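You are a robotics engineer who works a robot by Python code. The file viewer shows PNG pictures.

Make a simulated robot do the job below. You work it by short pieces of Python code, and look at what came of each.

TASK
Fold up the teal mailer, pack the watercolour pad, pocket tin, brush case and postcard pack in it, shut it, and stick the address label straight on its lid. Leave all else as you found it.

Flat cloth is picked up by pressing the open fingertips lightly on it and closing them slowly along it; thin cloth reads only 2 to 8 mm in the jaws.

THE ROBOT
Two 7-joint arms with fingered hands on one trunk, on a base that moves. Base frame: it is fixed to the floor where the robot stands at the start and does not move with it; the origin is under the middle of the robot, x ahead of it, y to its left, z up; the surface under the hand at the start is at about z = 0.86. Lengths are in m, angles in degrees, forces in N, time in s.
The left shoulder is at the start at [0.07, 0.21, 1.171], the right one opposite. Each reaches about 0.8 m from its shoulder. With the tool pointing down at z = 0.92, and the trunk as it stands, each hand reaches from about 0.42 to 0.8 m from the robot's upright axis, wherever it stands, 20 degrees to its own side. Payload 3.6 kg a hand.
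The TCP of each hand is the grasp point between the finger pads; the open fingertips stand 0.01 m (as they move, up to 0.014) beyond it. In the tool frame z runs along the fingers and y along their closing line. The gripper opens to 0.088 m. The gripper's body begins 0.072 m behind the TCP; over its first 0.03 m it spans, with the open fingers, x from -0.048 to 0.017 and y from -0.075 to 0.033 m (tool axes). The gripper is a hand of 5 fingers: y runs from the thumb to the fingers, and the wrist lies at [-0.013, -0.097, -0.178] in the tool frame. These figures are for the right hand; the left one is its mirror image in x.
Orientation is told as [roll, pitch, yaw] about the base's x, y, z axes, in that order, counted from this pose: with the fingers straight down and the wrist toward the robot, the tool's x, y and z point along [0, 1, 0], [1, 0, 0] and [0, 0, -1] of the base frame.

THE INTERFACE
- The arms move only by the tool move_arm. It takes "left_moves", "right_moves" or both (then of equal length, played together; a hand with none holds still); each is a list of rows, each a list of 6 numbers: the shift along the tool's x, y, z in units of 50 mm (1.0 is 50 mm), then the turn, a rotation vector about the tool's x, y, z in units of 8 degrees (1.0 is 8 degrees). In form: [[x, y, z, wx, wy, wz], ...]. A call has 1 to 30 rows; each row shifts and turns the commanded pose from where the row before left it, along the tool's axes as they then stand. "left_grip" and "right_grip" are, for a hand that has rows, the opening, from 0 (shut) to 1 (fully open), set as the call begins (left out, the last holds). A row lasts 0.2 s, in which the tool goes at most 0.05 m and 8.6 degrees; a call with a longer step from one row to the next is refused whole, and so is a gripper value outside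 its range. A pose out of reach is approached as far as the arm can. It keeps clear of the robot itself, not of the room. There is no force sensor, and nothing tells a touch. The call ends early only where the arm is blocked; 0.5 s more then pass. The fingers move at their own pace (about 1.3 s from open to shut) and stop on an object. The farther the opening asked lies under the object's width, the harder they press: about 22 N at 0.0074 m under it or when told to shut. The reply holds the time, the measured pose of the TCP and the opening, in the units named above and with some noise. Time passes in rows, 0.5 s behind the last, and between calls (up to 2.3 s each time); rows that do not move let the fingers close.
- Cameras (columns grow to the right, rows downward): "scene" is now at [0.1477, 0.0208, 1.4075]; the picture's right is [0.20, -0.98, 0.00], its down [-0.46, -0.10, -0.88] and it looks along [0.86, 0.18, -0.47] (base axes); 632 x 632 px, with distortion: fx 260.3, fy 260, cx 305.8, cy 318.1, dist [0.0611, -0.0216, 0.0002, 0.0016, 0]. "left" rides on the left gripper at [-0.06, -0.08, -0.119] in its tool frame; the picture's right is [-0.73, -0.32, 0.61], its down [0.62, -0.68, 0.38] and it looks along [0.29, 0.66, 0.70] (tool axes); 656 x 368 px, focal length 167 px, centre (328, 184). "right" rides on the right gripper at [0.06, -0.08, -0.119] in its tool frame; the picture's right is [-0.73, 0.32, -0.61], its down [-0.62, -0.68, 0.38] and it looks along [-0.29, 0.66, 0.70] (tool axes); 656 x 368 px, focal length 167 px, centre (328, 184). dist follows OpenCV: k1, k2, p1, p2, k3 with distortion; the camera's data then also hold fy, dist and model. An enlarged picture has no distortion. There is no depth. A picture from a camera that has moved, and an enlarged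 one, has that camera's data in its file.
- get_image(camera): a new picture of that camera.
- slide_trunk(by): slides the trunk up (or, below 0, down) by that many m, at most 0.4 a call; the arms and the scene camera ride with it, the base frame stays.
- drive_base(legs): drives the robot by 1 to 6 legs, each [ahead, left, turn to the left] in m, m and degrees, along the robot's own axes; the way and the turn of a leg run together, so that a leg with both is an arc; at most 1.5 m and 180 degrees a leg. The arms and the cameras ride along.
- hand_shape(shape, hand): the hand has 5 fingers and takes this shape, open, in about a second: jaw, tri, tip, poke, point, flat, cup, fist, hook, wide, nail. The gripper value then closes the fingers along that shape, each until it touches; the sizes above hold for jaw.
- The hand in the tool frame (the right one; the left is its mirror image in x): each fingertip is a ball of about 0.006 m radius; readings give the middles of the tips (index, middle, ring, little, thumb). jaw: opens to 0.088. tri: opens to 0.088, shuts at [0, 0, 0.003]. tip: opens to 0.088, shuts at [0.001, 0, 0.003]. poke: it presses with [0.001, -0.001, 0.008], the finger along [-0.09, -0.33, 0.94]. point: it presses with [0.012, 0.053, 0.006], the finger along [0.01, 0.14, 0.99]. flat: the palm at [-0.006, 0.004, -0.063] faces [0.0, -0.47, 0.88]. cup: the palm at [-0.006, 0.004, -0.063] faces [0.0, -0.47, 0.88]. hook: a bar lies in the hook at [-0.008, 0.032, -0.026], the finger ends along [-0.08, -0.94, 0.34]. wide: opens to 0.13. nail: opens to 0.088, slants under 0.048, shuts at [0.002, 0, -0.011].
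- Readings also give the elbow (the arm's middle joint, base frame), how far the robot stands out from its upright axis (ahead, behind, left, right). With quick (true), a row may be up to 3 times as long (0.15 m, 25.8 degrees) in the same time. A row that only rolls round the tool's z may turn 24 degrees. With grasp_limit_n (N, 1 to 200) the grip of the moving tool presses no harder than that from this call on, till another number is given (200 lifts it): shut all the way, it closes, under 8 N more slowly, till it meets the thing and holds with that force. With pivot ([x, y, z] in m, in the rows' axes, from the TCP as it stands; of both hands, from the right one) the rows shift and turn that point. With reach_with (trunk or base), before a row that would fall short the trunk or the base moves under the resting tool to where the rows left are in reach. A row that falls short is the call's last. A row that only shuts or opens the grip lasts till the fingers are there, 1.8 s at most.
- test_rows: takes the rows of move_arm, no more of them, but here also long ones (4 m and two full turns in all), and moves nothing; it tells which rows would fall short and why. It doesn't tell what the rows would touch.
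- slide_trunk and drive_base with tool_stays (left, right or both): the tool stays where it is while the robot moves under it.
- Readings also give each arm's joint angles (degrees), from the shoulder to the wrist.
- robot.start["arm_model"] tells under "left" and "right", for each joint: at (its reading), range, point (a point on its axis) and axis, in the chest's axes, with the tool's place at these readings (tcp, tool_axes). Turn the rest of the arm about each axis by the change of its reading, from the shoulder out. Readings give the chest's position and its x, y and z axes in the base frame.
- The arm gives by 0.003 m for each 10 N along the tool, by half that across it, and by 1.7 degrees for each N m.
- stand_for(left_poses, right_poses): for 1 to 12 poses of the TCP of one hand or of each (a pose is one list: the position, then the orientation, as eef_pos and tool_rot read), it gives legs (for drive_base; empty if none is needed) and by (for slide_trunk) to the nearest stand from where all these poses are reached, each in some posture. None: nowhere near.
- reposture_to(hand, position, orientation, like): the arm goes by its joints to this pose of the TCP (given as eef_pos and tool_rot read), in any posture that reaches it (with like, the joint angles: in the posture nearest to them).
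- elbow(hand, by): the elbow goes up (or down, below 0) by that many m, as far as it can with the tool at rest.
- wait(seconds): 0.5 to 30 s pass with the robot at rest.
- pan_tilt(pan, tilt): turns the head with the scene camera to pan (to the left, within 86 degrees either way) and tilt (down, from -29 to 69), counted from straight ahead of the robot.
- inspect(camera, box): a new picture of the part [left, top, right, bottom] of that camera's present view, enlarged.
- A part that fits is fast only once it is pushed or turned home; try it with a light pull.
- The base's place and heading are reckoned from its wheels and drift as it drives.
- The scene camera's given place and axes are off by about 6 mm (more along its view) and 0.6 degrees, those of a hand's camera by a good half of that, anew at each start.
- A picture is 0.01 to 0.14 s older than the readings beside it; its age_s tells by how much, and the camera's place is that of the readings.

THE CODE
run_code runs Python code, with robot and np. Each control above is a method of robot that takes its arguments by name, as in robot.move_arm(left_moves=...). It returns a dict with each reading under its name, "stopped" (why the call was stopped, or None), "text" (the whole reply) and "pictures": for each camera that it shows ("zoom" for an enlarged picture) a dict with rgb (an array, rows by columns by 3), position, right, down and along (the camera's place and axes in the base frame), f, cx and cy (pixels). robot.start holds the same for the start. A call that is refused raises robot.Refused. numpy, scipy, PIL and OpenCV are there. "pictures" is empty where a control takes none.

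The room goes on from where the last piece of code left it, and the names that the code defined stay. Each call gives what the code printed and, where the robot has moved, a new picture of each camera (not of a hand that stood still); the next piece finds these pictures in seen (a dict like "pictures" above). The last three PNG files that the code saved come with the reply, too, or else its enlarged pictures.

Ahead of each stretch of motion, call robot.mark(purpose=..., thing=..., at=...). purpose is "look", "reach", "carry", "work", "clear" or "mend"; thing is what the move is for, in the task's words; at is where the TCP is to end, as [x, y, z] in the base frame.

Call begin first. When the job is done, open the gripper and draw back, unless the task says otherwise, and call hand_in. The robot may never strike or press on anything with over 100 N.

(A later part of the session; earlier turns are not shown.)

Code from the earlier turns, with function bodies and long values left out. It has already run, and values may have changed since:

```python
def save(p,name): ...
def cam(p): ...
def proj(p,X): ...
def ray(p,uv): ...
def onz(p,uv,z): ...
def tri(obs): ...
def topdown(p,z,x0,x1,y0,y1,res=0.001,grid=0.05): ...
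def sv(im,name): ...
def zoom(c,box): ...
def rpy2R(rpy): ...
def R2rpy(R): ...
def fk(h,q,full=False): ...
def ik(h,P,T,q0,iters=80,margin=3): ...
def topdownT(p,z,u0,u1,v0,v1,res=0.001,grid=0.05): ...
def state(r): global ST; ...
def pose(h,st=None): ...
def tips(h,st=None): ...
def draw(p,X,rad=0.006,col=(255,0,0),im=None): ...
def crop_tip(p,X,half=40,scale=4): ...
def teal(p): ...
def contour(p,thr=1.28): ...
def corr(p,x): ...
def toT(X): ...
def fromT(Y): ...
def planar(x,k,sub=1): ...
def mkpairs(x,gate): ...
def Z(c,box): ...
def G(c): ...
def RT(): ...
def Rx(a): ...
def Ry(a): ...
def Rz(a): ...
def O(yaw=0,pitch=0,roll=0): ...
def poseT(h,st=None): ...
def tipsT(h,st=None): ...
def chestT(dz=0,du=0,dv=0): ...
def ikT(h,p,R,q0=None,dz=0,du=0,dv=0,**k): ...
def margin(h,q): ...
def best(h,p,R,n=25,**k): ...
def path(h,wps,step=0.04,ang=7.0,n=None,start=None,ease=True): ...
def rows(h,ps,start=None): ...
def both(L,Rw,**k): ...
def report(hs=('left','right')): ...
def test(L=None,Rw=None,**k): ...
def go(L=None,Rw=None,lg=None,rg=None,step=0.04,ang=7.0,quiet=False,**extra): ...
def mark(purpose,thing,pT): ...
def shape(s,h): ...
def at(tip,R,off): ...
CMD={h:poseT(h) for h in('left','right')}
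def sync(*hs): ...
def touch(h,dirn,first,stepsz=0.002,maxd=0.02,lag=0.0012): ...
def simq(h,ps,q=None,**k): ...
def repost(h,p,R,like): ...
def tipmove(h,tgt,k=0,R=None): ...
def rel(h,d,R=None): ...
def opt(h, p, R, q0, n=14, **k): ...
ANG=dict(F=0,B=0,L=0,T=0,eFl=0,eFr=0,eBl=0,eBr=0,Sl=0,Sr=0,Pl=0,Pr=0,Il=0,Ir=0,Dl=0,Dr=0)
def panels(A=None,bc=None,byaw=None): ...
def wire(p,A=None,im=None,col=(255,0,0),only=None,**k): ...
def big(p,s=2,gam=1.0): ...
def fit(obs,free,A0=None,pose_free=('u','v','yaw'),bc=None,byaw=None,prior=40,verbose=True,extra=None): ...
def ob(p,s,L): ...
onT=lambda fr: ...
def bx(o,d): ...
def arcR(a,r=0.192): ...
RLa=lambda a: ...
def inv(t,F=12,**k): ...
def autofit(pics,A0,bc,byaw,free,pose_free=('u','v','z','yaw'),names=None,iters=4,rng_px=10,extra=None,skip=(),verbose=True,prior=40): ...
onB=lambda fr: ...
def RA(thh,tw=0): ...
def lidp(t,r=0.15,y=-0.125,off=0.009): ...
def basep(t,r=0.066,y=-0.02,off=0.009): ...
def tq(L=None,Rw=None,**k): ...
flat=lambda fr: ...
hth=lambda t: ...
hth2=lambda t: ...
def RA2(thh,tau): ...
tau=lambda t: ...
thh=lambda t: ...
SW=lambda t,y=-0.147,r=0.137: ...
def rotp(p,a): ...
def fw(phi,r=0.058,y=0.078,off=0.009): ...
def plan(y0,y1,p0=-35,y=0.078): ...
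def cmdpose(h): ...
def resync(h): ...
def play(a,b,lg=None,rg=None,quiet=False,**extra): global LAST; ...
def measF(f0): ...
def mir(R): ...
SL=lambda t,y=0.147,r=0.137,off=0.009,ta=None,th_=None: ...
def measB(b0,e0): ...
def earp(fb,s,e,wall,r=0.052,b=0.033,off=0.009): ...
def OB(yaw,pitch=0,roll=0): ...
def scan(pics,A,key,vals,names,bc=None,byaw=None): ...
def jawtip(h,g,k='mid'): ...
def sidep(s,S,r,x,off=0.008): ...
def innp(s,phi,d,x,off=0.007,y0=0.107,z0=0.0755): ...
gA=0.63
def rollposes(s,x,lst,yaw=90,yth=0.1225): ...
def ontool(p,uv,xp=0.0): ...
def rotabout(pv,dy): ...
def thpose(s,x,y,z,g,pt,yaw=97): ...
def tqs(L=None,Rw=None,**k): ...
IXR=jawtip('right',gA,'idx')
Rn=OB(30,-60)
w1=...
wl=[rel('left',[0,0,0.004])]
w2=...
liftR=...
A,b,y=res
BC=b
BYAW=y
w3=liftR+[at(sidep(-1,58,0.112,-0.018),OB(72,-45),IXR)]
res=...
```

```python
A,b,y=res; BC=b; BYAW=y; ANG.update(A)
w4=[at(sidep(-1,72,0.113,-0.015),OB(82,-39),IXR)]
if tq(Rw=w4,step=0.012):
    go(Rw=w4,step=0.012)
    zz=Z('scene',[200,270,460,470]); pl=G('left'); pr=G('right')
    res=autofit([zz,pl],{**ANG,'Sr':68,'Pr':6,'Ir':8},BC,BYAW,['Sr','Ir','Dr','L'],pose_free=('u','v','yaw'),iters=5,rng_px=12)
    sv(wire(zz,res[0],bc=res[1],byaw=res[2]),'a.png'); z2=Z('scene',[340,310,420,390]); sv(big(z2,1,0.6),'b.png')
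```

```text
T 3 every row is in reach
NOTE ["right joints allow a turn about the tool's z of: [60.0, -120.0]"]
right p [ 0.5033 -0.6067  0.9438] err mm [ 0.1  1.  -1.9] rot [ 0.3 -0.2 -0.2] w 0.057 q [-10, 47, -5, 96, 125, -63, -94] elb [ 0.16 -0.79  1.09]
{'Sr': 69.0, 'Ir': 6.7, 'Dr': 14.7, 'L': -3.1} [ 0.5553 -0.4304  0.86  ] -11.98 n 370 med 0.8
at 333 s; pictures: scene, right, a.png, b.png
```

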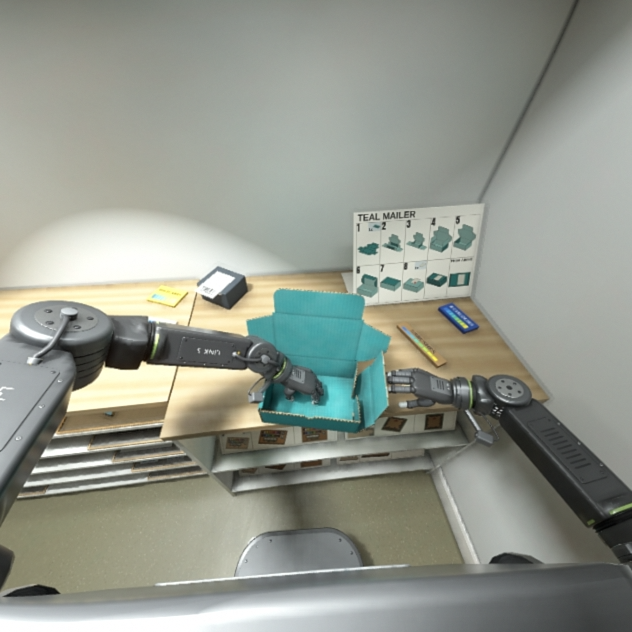

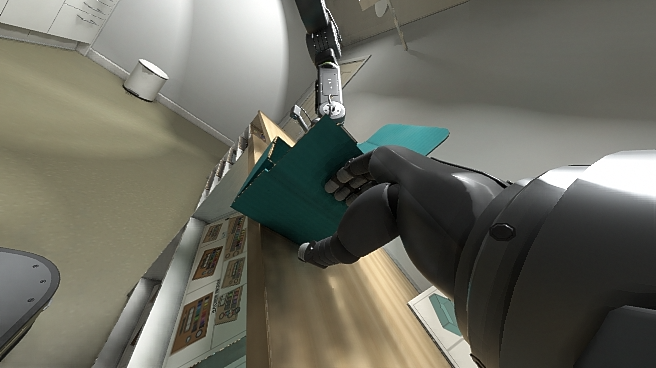

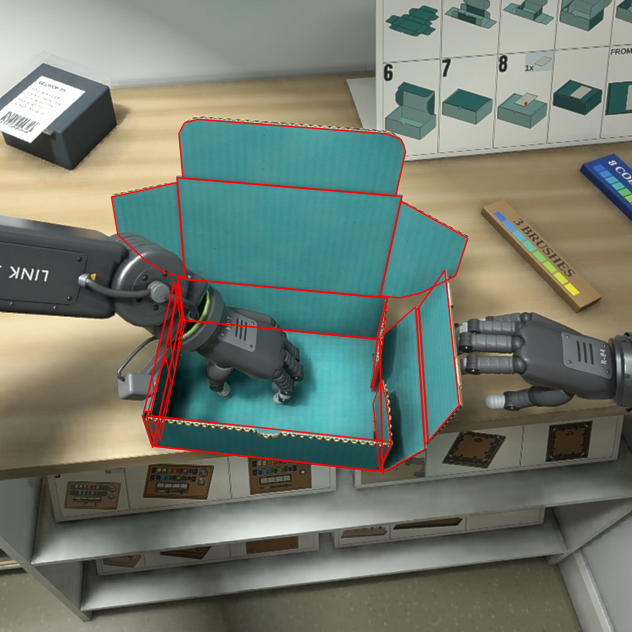

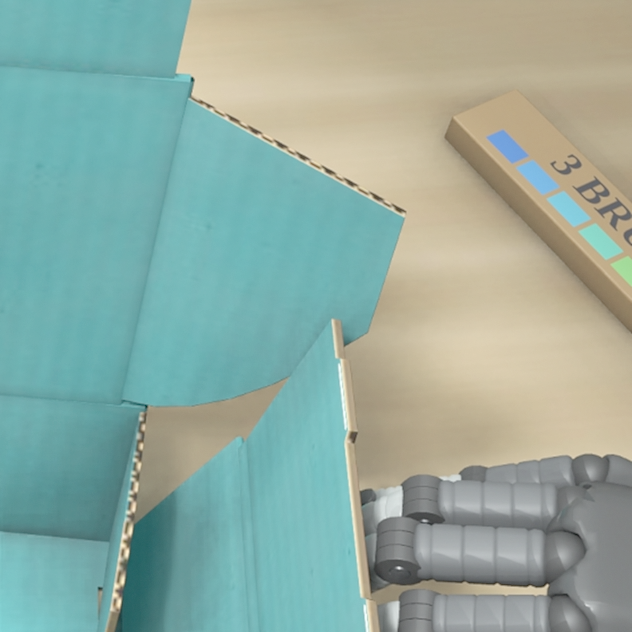

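```python
w5=[at(sidep(-1,87,0.115,-0.014),OB(88,-35),IXR)]+[at(innp(-1,ph,d,-0.014),OB(yw,pt),IXR) for ph,d,yw,pt in [(-65,0.044,91,-33),(-42,0.046,92,-32),(-20,0.047,93,-30),(0,0.047,93,-27)]]
Q1=thpose(-1,-0.009,0.1205,0.042,0.62,-20,94); Q1b=thpose(-1,-0.009,0.1200,0.033,0.62,-18,94)
w5+= [Q1,Q1b]
for w_ in w5: p,R=w_[:2]; print((Rz(-BYAW)@(p+R@IXR-BC)).round(3),(Rz(-BYAW)@(p+R@jawtip('right',gA,'th')-BC)).round(3))
mark('work','teal mailer right inner panel',w5[-1][0])
if tq(Rw=w5,step=0.016):
    go(Rw=w5,step=0.016)
    print(((tipsT('right')-BC)@Rz(BYAW)).round(3)); print(np.array(ST['right_fingertips'])[:,1])
    zz=Z('scene',[200,270,460,470]); pl=G('left')
    res=autofit([zz,pl],{**ANG,'Sr':89,'Pr':60,'Ir':62},BC,BYAW,['Sr','Ir','B','F'],pose_free=('u','v','yaw'),iters=5,rng_px=10)
    z2=Z('scene',[320,360,390,430]); sv(big(z2,1,0.6),'b.png'); zl=Z('left',[240,40,400,180]); sv(big(zl,1,0.5),'c.png')
```

```text
[-0.014 -0.128  0.114] [-0.011 -0.183  0.076]
[-0.014 -0.095  0.118] [-0.008 -0.151  0.082]
[-0.014 -0.077  0.111] [-0.007 -0.135  0.076]
[-0.014 -0.065  0.098] [-0.006 -0.124  0.065]
[-0.014 -0.06   0.083] [-0.006 -0.12   0.052]
[-0.018 -0.058  0.064] [-0.009 -0.121  0.042]
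[-0.018 -0.057  0.053] [-0.009 -0.12   0.033]
  T 10 every row is in reach
NOTE ["right joints allow a turn about the tool's z of: [110.0, -150.0]"]
right p [ 0.5253 -0.5163  0.9035] err mm [-0.5 -1.1 -1.7] rot [ 0.1 -0.1 -0.1] w 0.0569 q [13, 44, -32, 100, 95, -60, -71] elb [ 0.25 -0.78  1.08]
[[-0.019 -0.057  0.051]
 [-0.005 -0.057  0.051]
 [ 0.01  -0.056  0.054]
 [ 0.022 -0.057  0.064]
 [-0.01  -0.122  0.03 ]]
[ 0.0343  0.0337  0.034   0.0359 -0.0347]
{'Sr': 89.1, 'Ir': 71.8, 'B': 85.9, 'F': 91.1} [ 0.555  -0.4303  0.86  ] -11.89 n 351 med 0.71
at 336 s; pictures: scene, right, b.png, c.png
```

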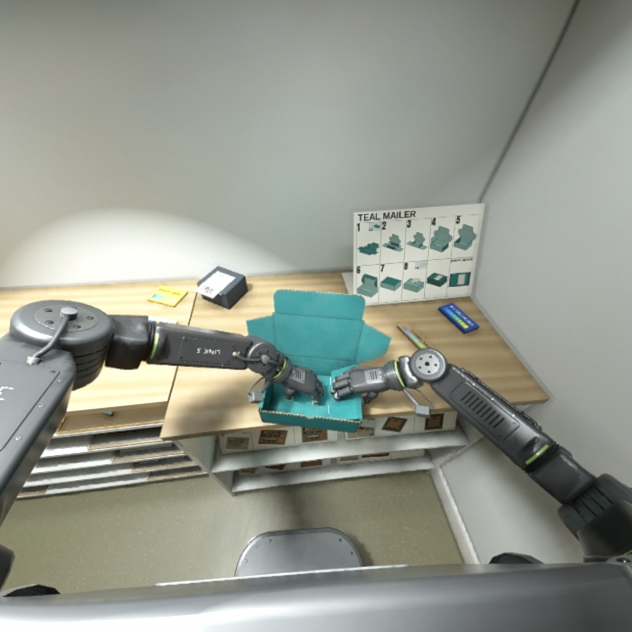

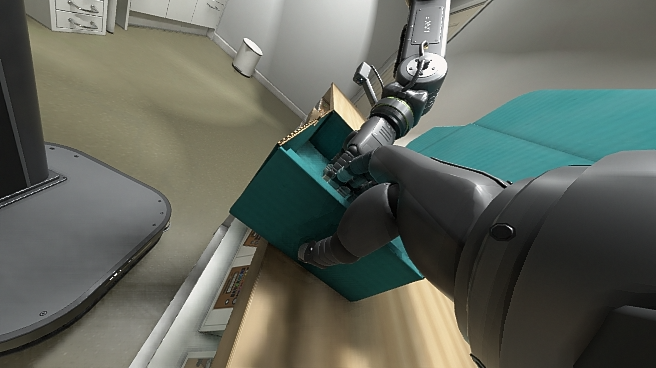

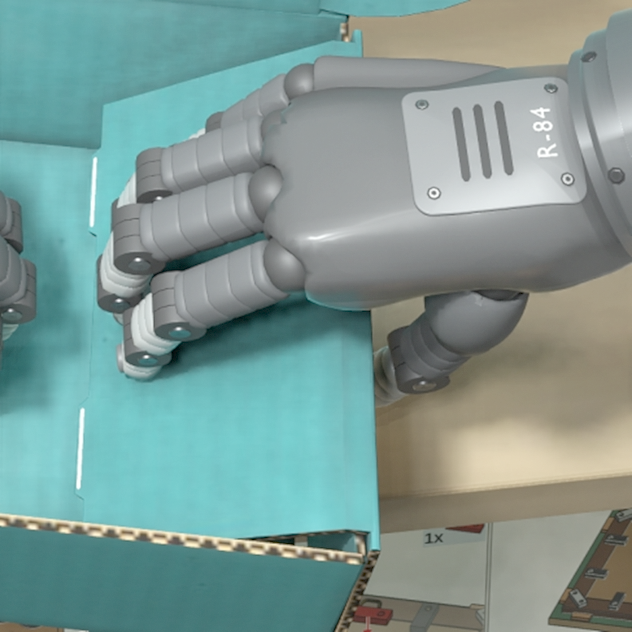

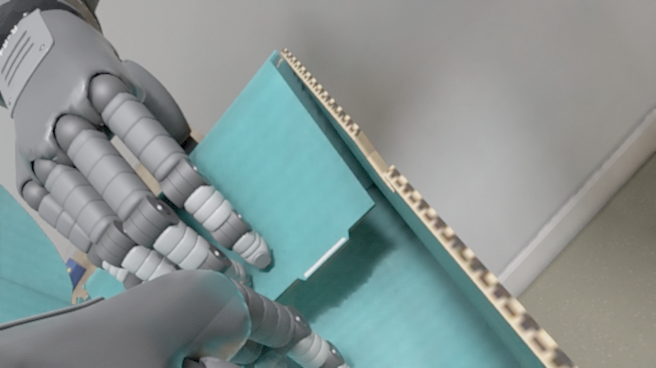

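```python
def rstep(Q,g,**k):
    go(Rw=[Q],rg=g,step=0.006,quiet=True); e=(poseT('right')[0]-CMD['right'][0])*1e3; f=np.array(ST['right_fingertips'])[:,1]
    print('err',e.round(1),'f',f.round(4),((tipsT('right')-BC)@Rz(BYAW)).round(3)[[0,4]].tolist()); return e,f
Q2=thpose(-1,-0.009,0.1195,0.024,0.45,-17,95); Q3=thpose(-1,-0.009,0.120,0.016,0.32,-15,96); Q4=thpose(-1,-0.009,0.120,0.013,0.20,-13,96)
if tq(Rw=[Q2,Q3,Q4],step=0.006):
    e,f=rstep(Q2,0.47)
    if e[2]<1.5 and f[0]+f[4]<0.004:
        e,f=rstep(Q3,0.34)
        if e[2]<3 and f[0]+f[4]<0.004: e,f=rstep(Q4,0.22)
    z2=Z('scene',[330,375,385,430]); sv(big(z2,1,0.6),'b.png'); zl=Z('left',[270,50,390,170]); sv(big(zl,2,0.5),'c.png')
```

```text
T 7 every row is in reach
NOTE ["right joints allow a turn about the tool's z of: [120.0, -150.0]"]
err [ 0.1  0.4 -1.3] f [ 0.0268  0.027   0.0268  0.0255 -0.0264] [[-0.018, -0.069, 0.037], [-0.009, -0.12, 0.023]]
NOTE ["right joints allow a turn about the tool's z of: [120.0, -150.0]"]
err [-1.  -1.   1.5] f [ 0.0174  0.0172  0.0208  0.0179 -0.016 ] [[-0.018, -0.086, 0.027], [-0.01, -0.118, 0.02]]
NOTE ["right joints allow a turn about the tool's z of: [120.0, -150.0]"]
err [1.3 0.3 1.6] f [ 0.0187  0.0175  0.0165  0.0157 -0.0139] [[-0.016, -0.087, 0.022], [-0.008, -0.119, 0.015]]
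at 339 s; pictures: scene, right, b.png, c.png
```

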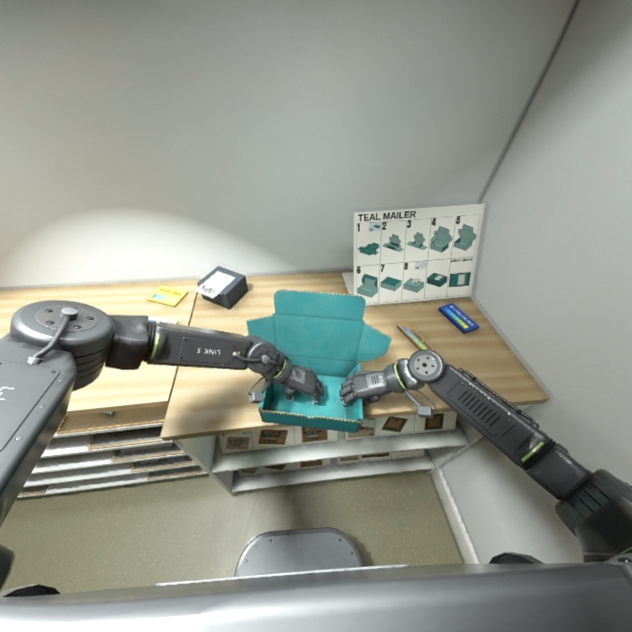

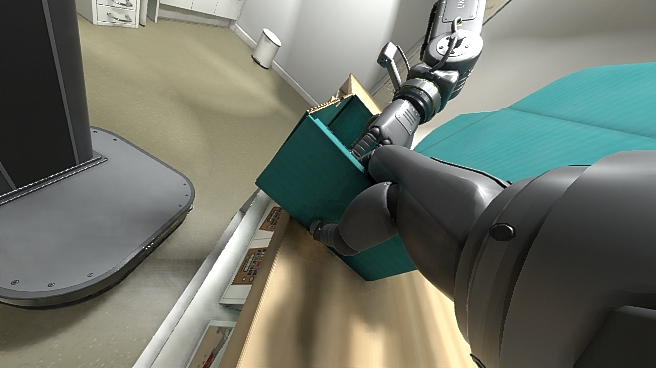

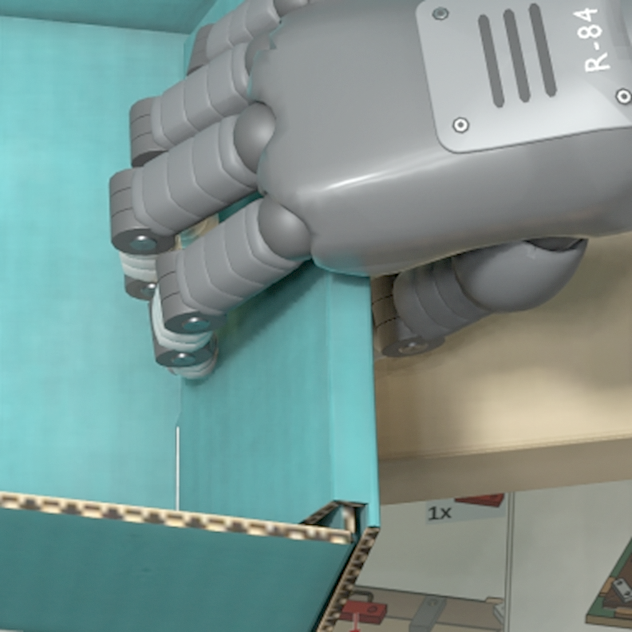

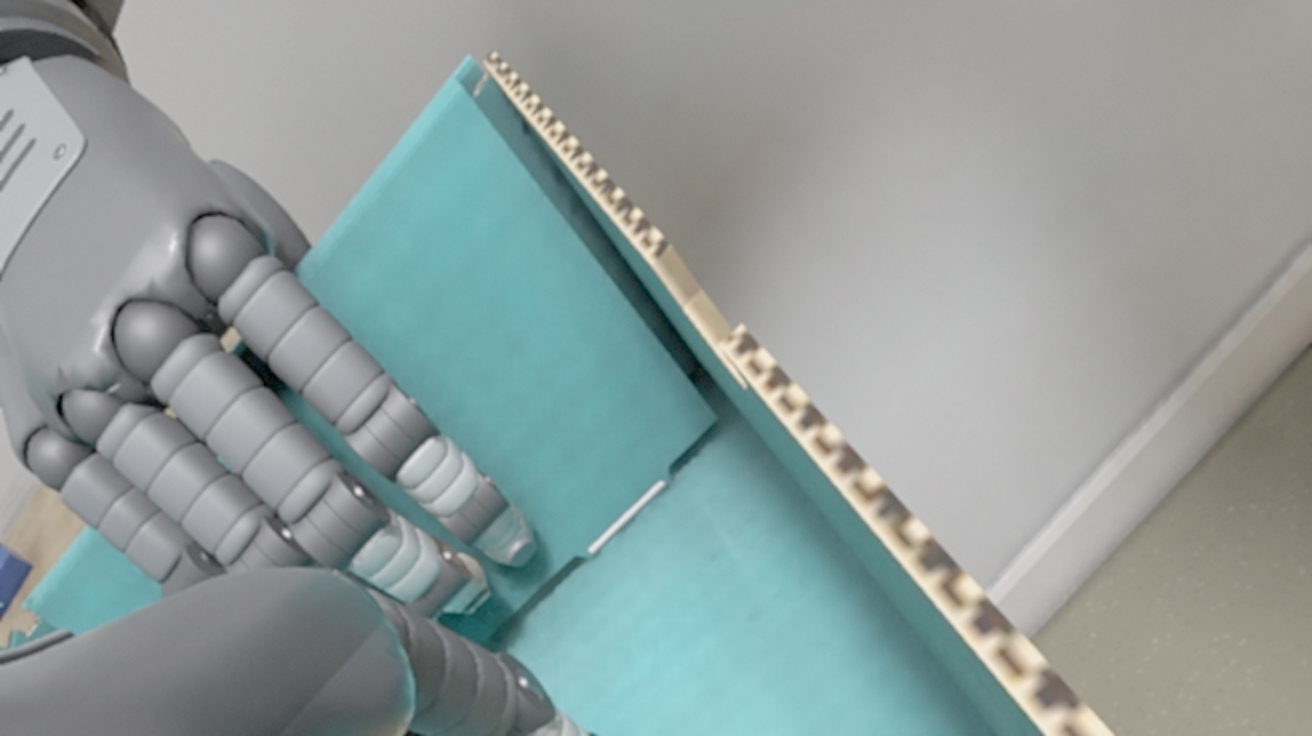

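```python
Q5=thpose(-1,-0.009,0.120,0.016,0.10,-13,96)
print((Q5[0]-CMD['right'][0])@Rz(BYAW))
play(None,path('right',[Q5],n=2)+[Q5],rg=0.05)
print(((tipsT('right')-BC)@Rz(BYAW)).round(3)); print(np.array(ST['right_fingertips'])[:,1])
z2=Z('scene',[330,375,385,430]); sv(big(z2,1,0.6),'b.png'); zl=Z('left',[270,50,390,170]); sv(big(zl,2,0.5),'c.png')
```

```text
[ 0.0004 -0.0043  0.002 ]
NOTE ["right joints allow a turn about the tool's z of: [120.0, -150.0]"]
right p [ 0.5224 -0.5336  0.8802] err mm [-0.1  2.7 -0.1] rot [0.4 0.1 0.3] w 0.021 q [14, 44, -34, 96, 92, -62, -74] elb [ 0.25 -0.78  1.08]
[[-0.017 -0.091  0.021]
 [-0.004 -0.09   0.022]
 [ 0.01  -0.091  0.024]
 [ 0.024 -0.091  0.034]
 [-0.01  -0.119  0.017]]
[ 0.0172  0.0164  0.0146  0.0157 -0.0116]
at 341 s; pictures: scene, right, b.png, c.png
```

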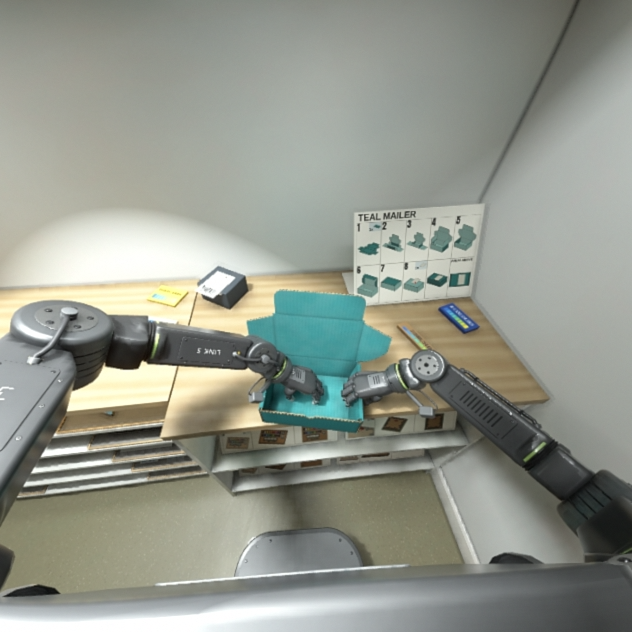

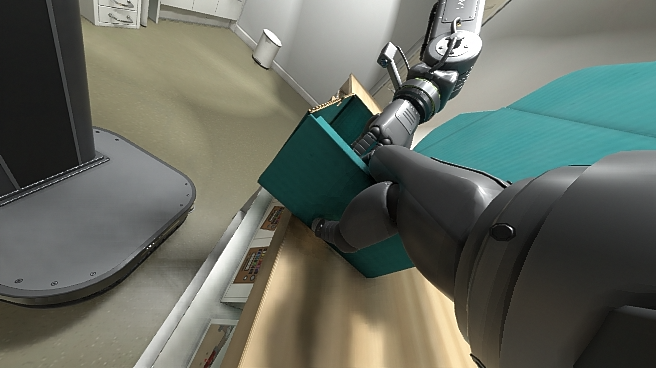

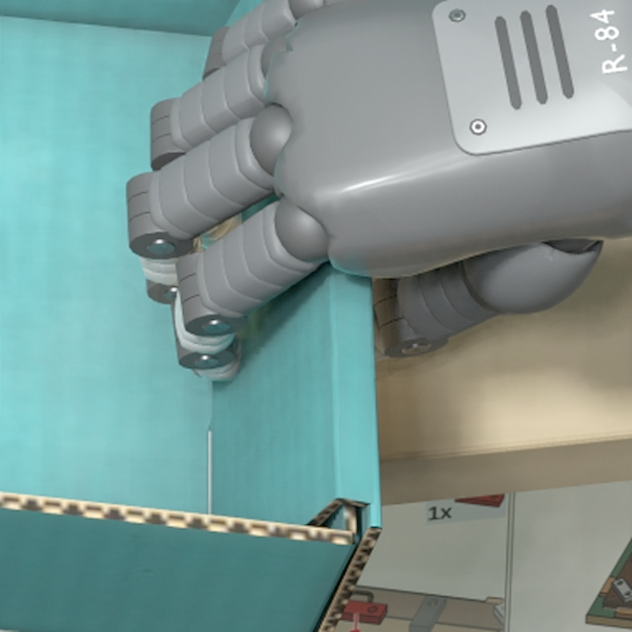

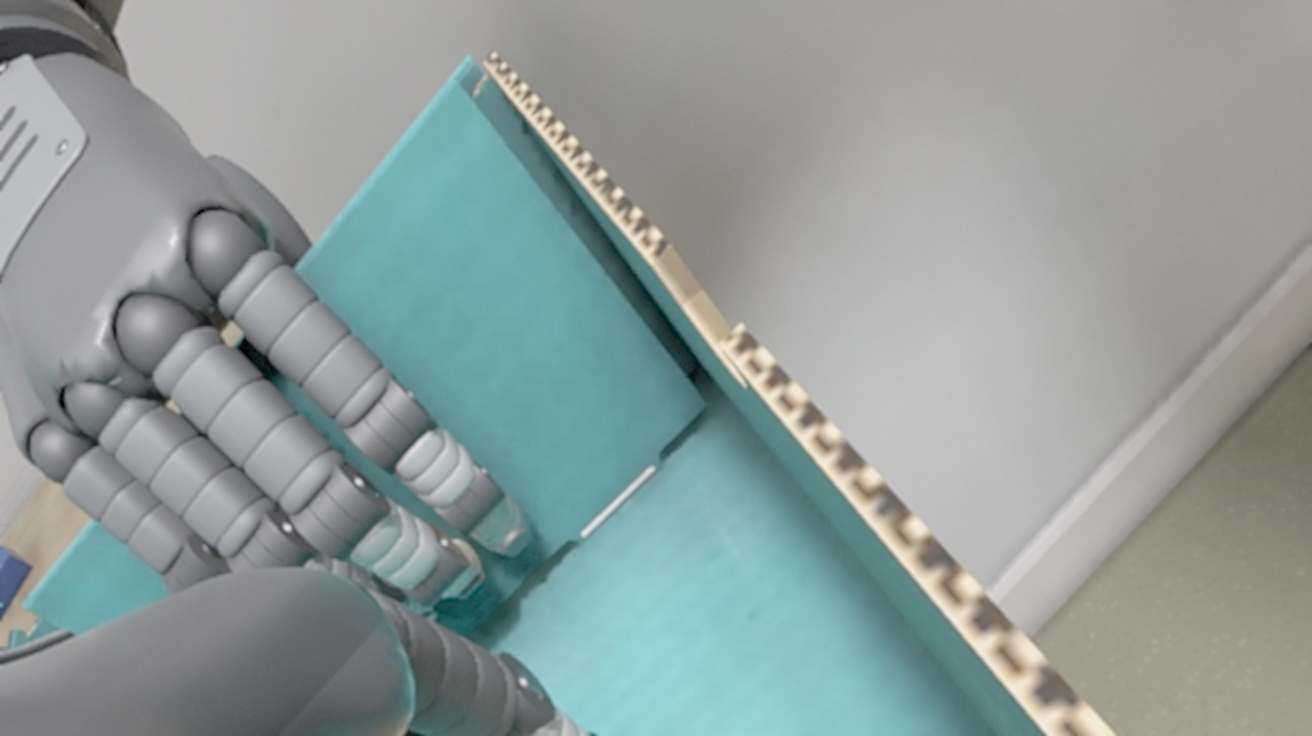

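```python
Q6=thpose(-1,-0.009,0.1205,0.020,0.04,-18,96)
print((Q6[0]-CMD['right'][0])@Rz(BYAW))
play(None,path('right',[Q6],n=3)+[Q6],rg=0.0)
print(((tipsT('right')-BC)@Rz(BYAW)).round(3)); print(np.array(ST['right_fingertips'])[:,1]); report(['left'])
z2=Z('scene',[330,375,385,430]); sv(big(z2,1,0.6),'b.png'); zl=Z('left',[270,50,390,170]); sv(big(zl,2,0.5),'c.png')
```

```text
[ 0.0003 -0.0034  0.004 ]
NOTE ["right joints allow a turn about the tool's z of: [120.0, -140.0]"]
right p [ 0.5214 -0.5388  0.8807] err mm [-0.7  0.9 -3.6] rot [-0.8  0.1 -0. ] w 0.0145 q [12, 44, -32, 95, 97, -62, -78] elb [ 0.25 -0.78  1.08]
[[-0.018 -0.101  0.021]
 [-0.003 -0.1    0.022]
 [ 0.01  -0.1    0.024]
 [ 0.024 -0.1    0.035]
 [-0.01  -0.122  0.016]]
[ 0.0125  0.0122  0.0116  0.0129 -0.0103]
left p [ 0.5487 -0.4058  0.8713] err mm [-2.2 -4.3  4.8] rot [-0.1  0.   0.3] w 0.0432 q [77, 19, -121, 86, -67, 24, 129] elb [ 0.49 -0.09  1.22]
at 342 s; pictures: scene, right, b.png, c.png
```

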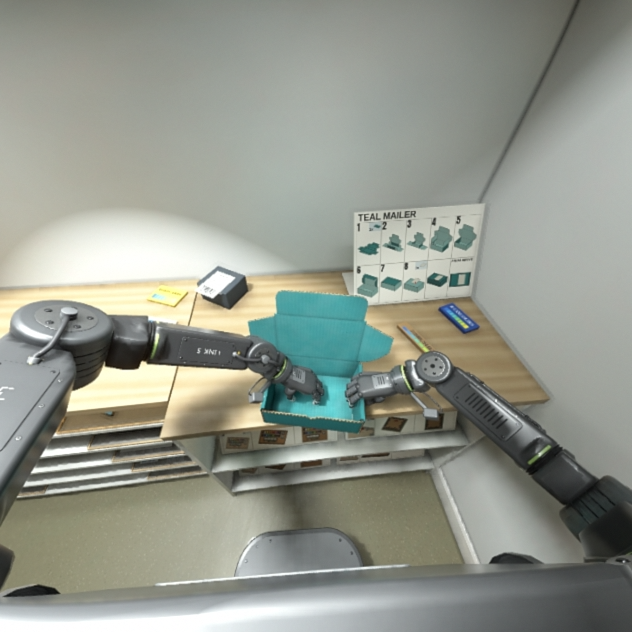

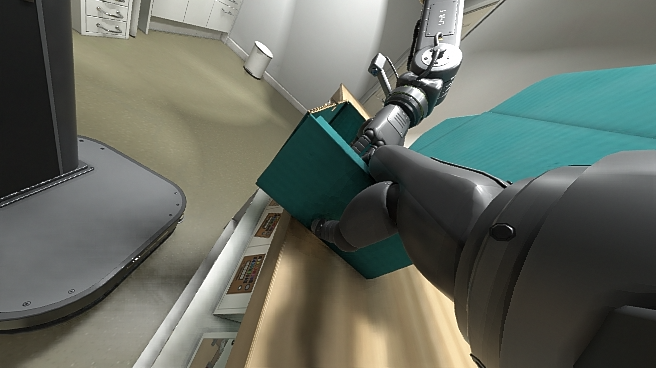

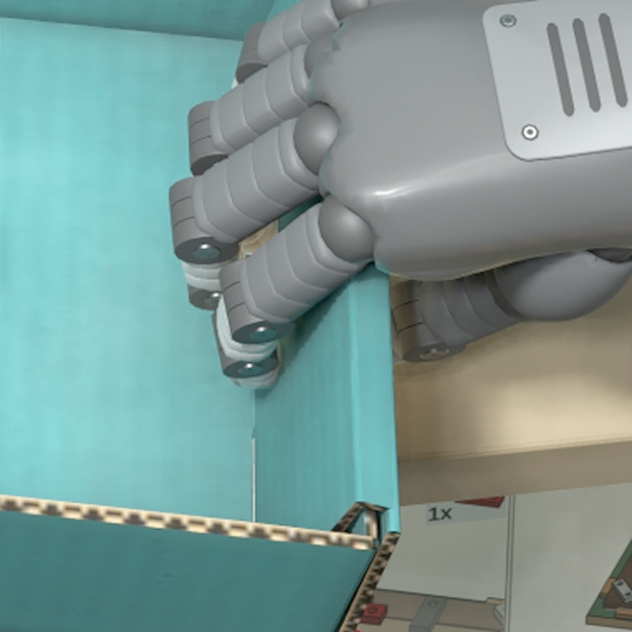

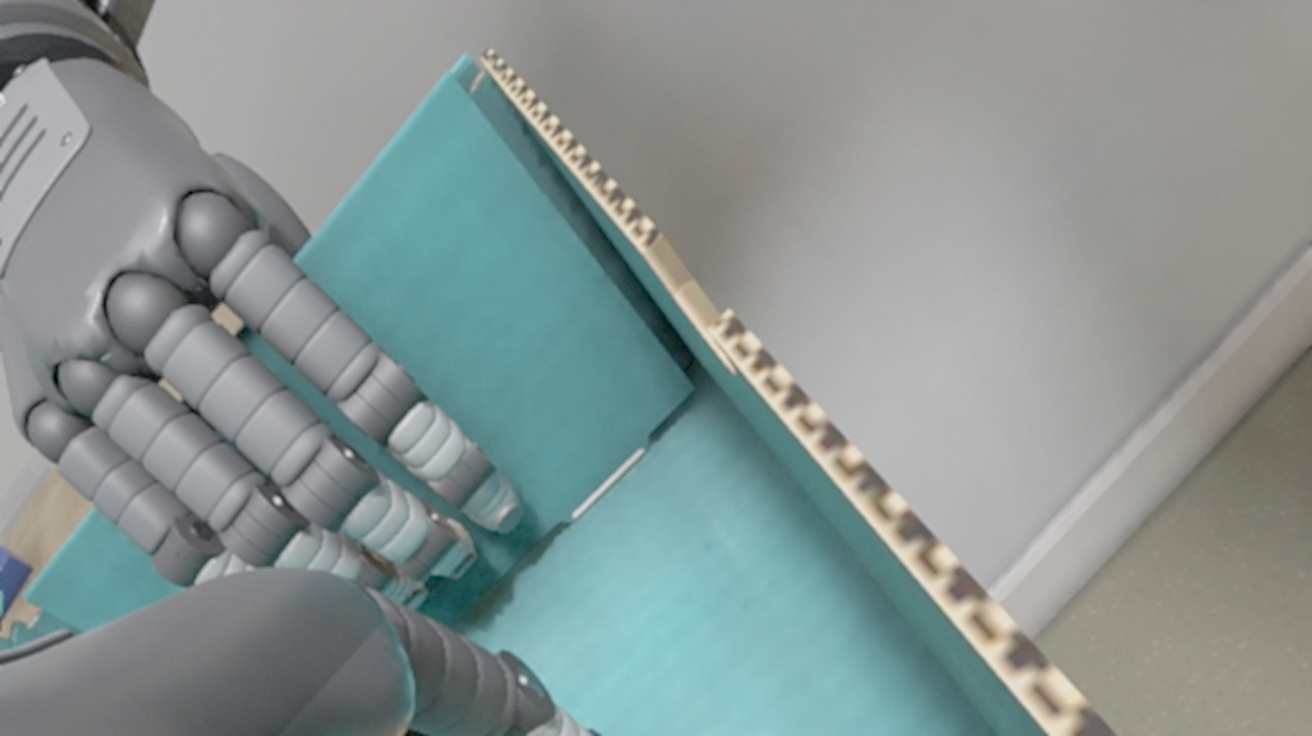

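```python
BC=bx(BC,[0,-0.0035,0])
Q7=thpose(-1,-0.009,0.1195,0.018,0.10,-14,96)
print((Q7[0]-CMD['right'][0])@Rz(BYAW))
play(None,path('right',[Q7],n=2),rg=0.19,quiet=True); print(np.array(ST['right_fingertips'])[:,1])
Q8=thpose(-1,-0.009,0.119,0.018,0.03,-14,96)
play(None,[Q8]*3,rg=0.0)
print(((tipsT('right')-BC)@Rz(BYAW)).round(3)); print(np.array(ST['right_fingertips'])[:,1])
z2=Z('scene',[330,375,385,430]); sv(big(z2,1,0.6),'b.png'); zl=Z('left',[270,50,390,170]); sv(big(zl,2,0.5),'c.png')
```

```text
[-0.0003  0.0003 -0.0018]
NOTE ["right joints allow a turn about the tool's z of: [120.0, -150.0]"]
[ 0.0156  0.0141  0.013   0.0129 -0.0121]
NOTE ["right joints allow a turn about the tool's z of: [120.0, -150.0]"]
right p [ 0.5223 -0.5412  0.8804] err mm [ 0.7  0.6 -1.3] rot [-0.4 -0.2  0.5] w 0.0138 q [14, 45, -34, 96, 93, -62, -75] elb [ 0.25 -0.78  1.09]
[[-0.016 -0.099  0.022]
 [-0.002 -0.098  0.021]
 [ 0.013 -0.099  0.023]
 [ 0.026 -0.099  0.032]
 [-0.008 -0.118  0.018]]
[ 0.0129  0.0125  0.0108  0.011  -0.0071]
at 344 s; pictures: scene, right, b.png, c.png
```

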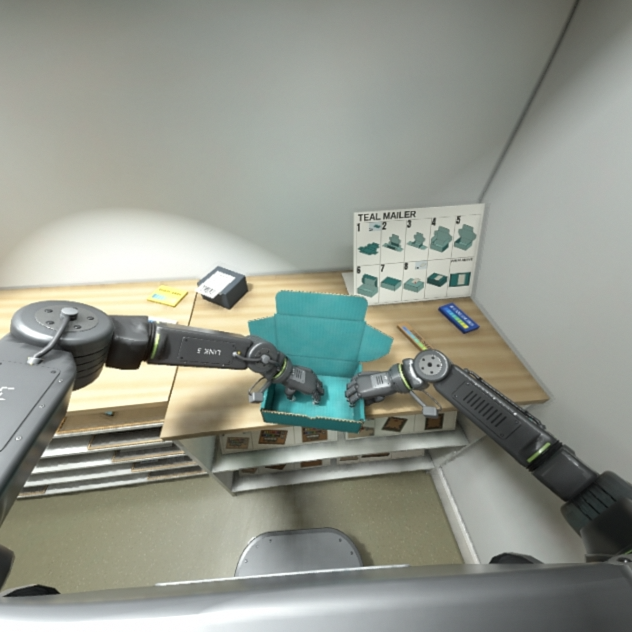

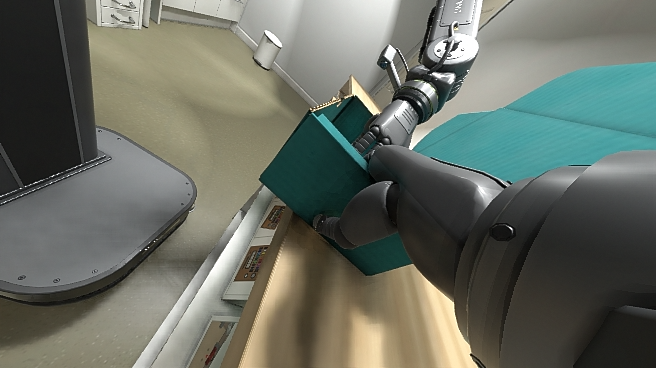

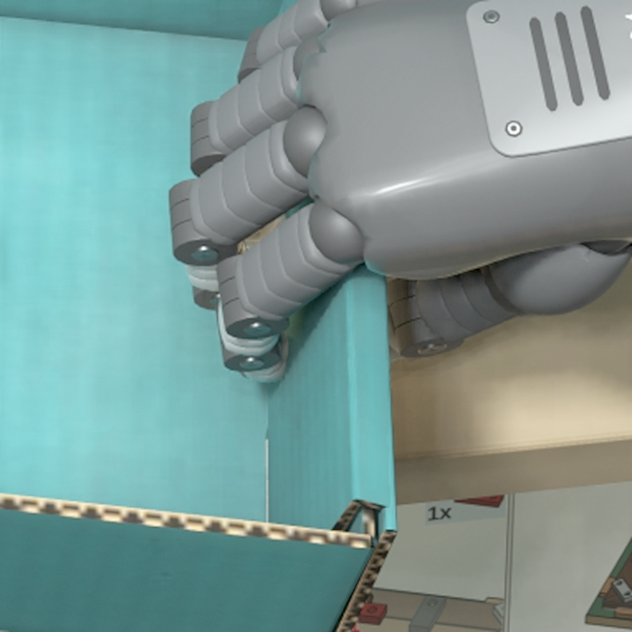

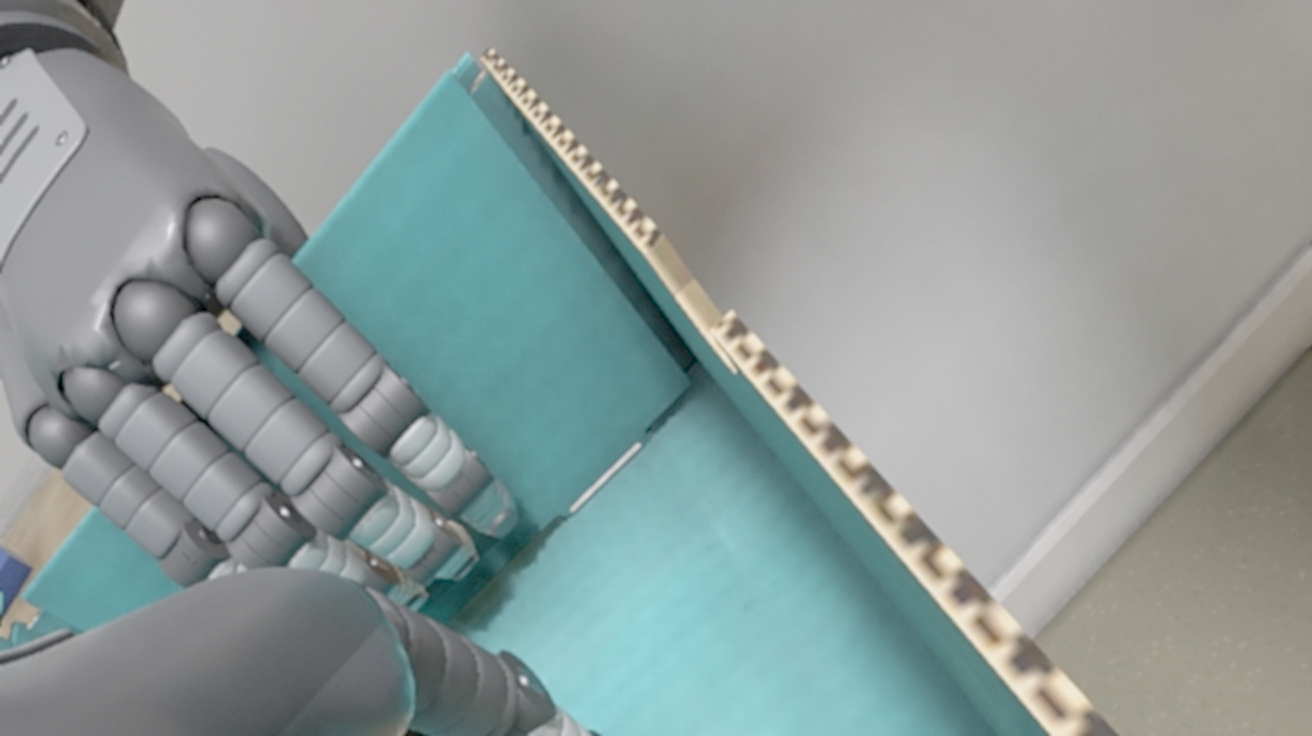

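```python
Q9=thpose(-1,-0.009,0.1215,0.021,0.03,-19,96)
print((Q9[0]-CMD['right'][0])@Rz(BYAW))
pl_=rel('left',[0,0,-0.003])
play([pl_]*4,path('right',[Q9],n=3)+[Q9])
print(((tipsT('right')-BC)@Rz(BYAW)).round(3)); print(np.array(ST['right_fingertips'])[:,1])
z2=Z('scene',[330,375,385,430]); sv(big(z2,1,0.6),'b.png'); zl=Z('left',[270,50,390,170]); sv(big(zl,2,0.5),'c.png')
```

```text
[ 0.     -0.0028  0.0036]
NOTE ["left joints allow a turn about the tool's z of: [90.0, -10.0]", "right joints allow a turn about the tool's z of: [120.0, -140.0]"]
left p [ 0.5516 -0.4076  0.8727] err mm [ 0.6 -6.   9.2] rot [-0.4 -0.   0.3] w 0.0437 q [77, 19, -120, 86, -66, 24, 128] elb [ 0.49 -0.09  1.22]
right p [ 0.5218 -0.5429  0.8815] err mm [ 0.7  1.7 -3.8] rot [-2.6  0.2  0.8] w 0.0128 q [12, 45, -32, 94, 97, -63, -79] elb [ 0.25 -0.78  1.08]
[[-0.016 -0.102  0.023]
 [-0.002 -0.102  0.023]
 [ 0.013 -0.101  0.025]
 [ 0.026 -0.101  0.033]
 [-0.009 -0.122  0.018]]
[ 0.012   0.0105  0.0109  0.011  -0.0092]
at 345 s; pictures: scene, b.png, c.png
```

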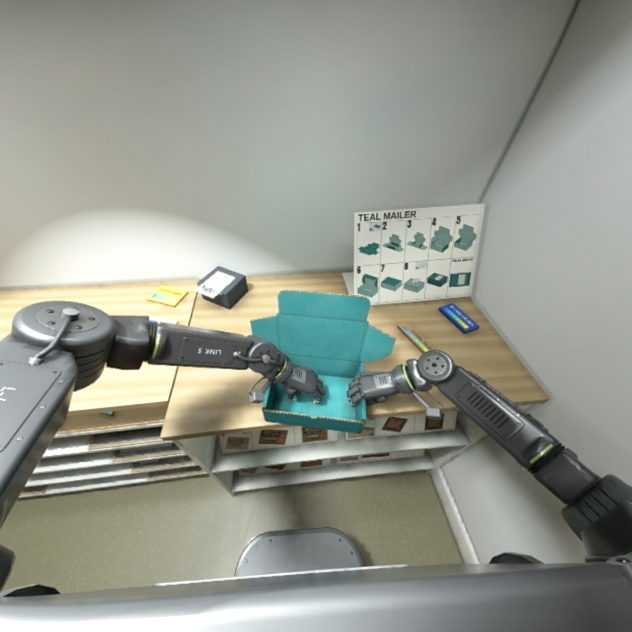

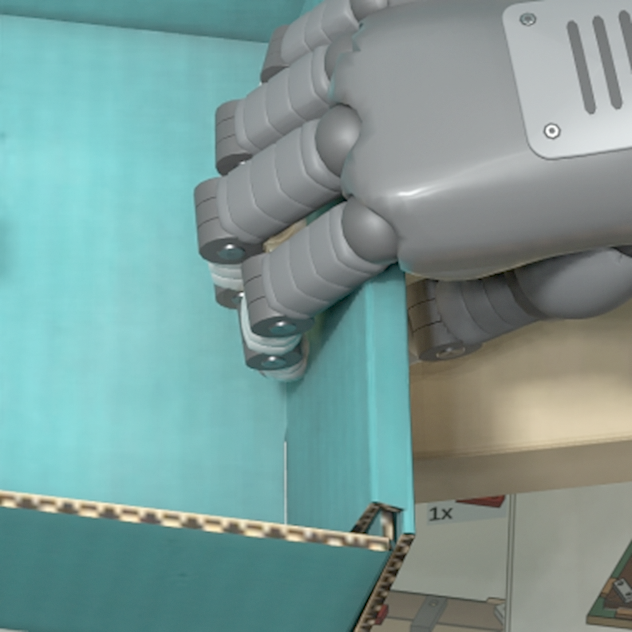

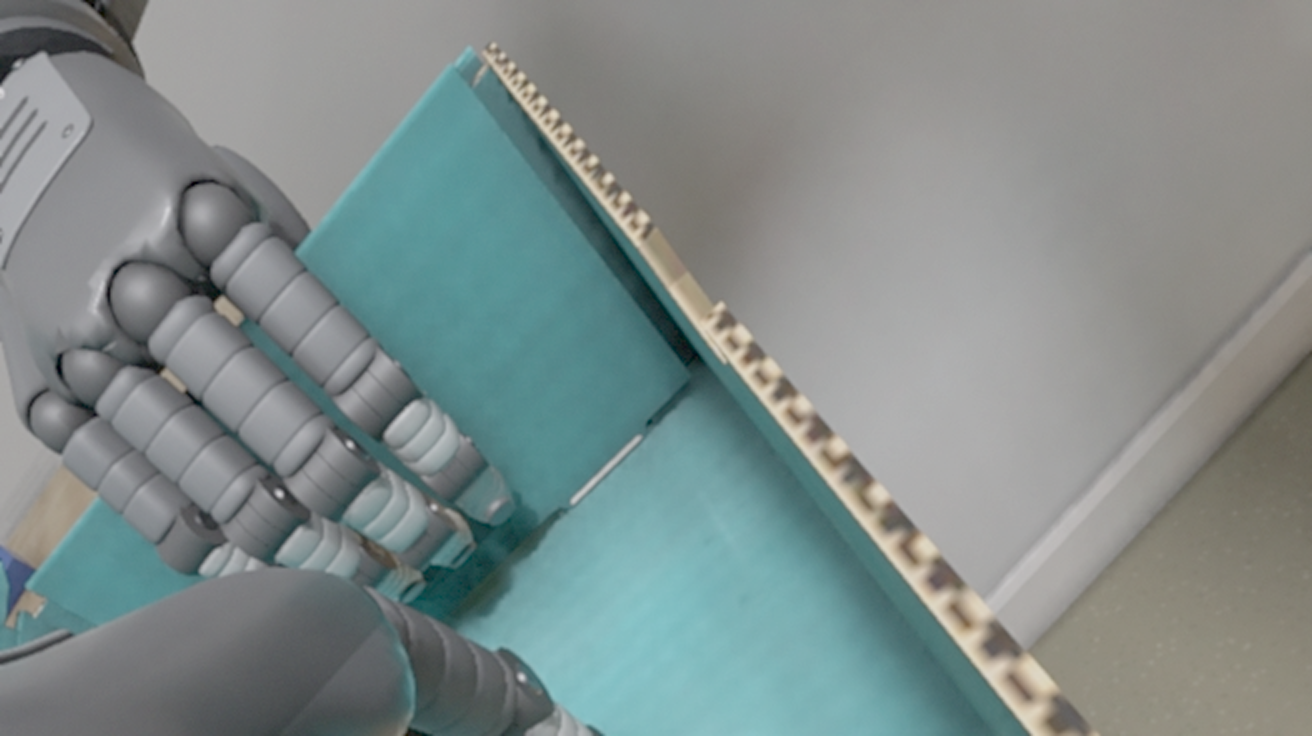

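```python
BC=bx(BC,[0,-0.003,0])
Q10=thpose(-1,-0.009,0.1190,0.019,0.10,-8,96)
print((Q10[0]-CMD['right'][0])@Rz(BYAW))
play(None,path('right',[Q10],n=3),rg=0.17); print(np.array(ST['right_fingertips'])[:,1])
Q11=thpose(-1,-0.009,0.119,0.019,0.02,-8,96)
play(None,[Q11]*3,rg=0.0)
print(((tipsT('right')-BC)@Rz(BYAW)).round(3)); print(np.array(ST['right_fingertips'])[:,1])
z2=Z('scene',[330,375,385,430]); sv(big(z2,1,0.6),'b.png'); zl=Z('left',[270,50,390,170]); sv(big(zl,2,0.5),'c.png')
```

```text
[-0.0004  0.0032 -0.0028]
NOTE ["right joints allow a turn about the tool's z of: [120.0, -160.0]"]
right p [ 0.5216 -0.5422  0.8814] err mm [ 0.2 -0.8 -1. ] rot [-0.  -0.1  0.1] w 0.018 q [16, 46, -36, 99, 86, -62, -67] elb [ 0.26 -0.78  1.09]
[ 0.0152  0.0144  0.0111  0.0135 -0.0111]
NOTE ["right joints allow a turn about the tool's z of: [120.0, -160.0]"]
right p [ 0.5211 -0.5441  0.8799] err mm [ 0.1  0.7 -2. ] rot [ 0.1 -0.1  0.1] w 0.0105 q [15, 46, -36, 99, 87, -62, -68] elb [ 0.26 -0.78  1.09]
[[-0.017 -0.1    0.019]
 [-0.002 -0.101  0.019]
 [ 0.013 -0.099  0.021]
 [ 0.024 -0.099  0.031]
 [-0.01  -0.117  0.018]]
[ 0.0127  0.0101  0.0101  0.0108 -0.0049]
at 347 s; pictures: scene, right, b.png, c.png
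```

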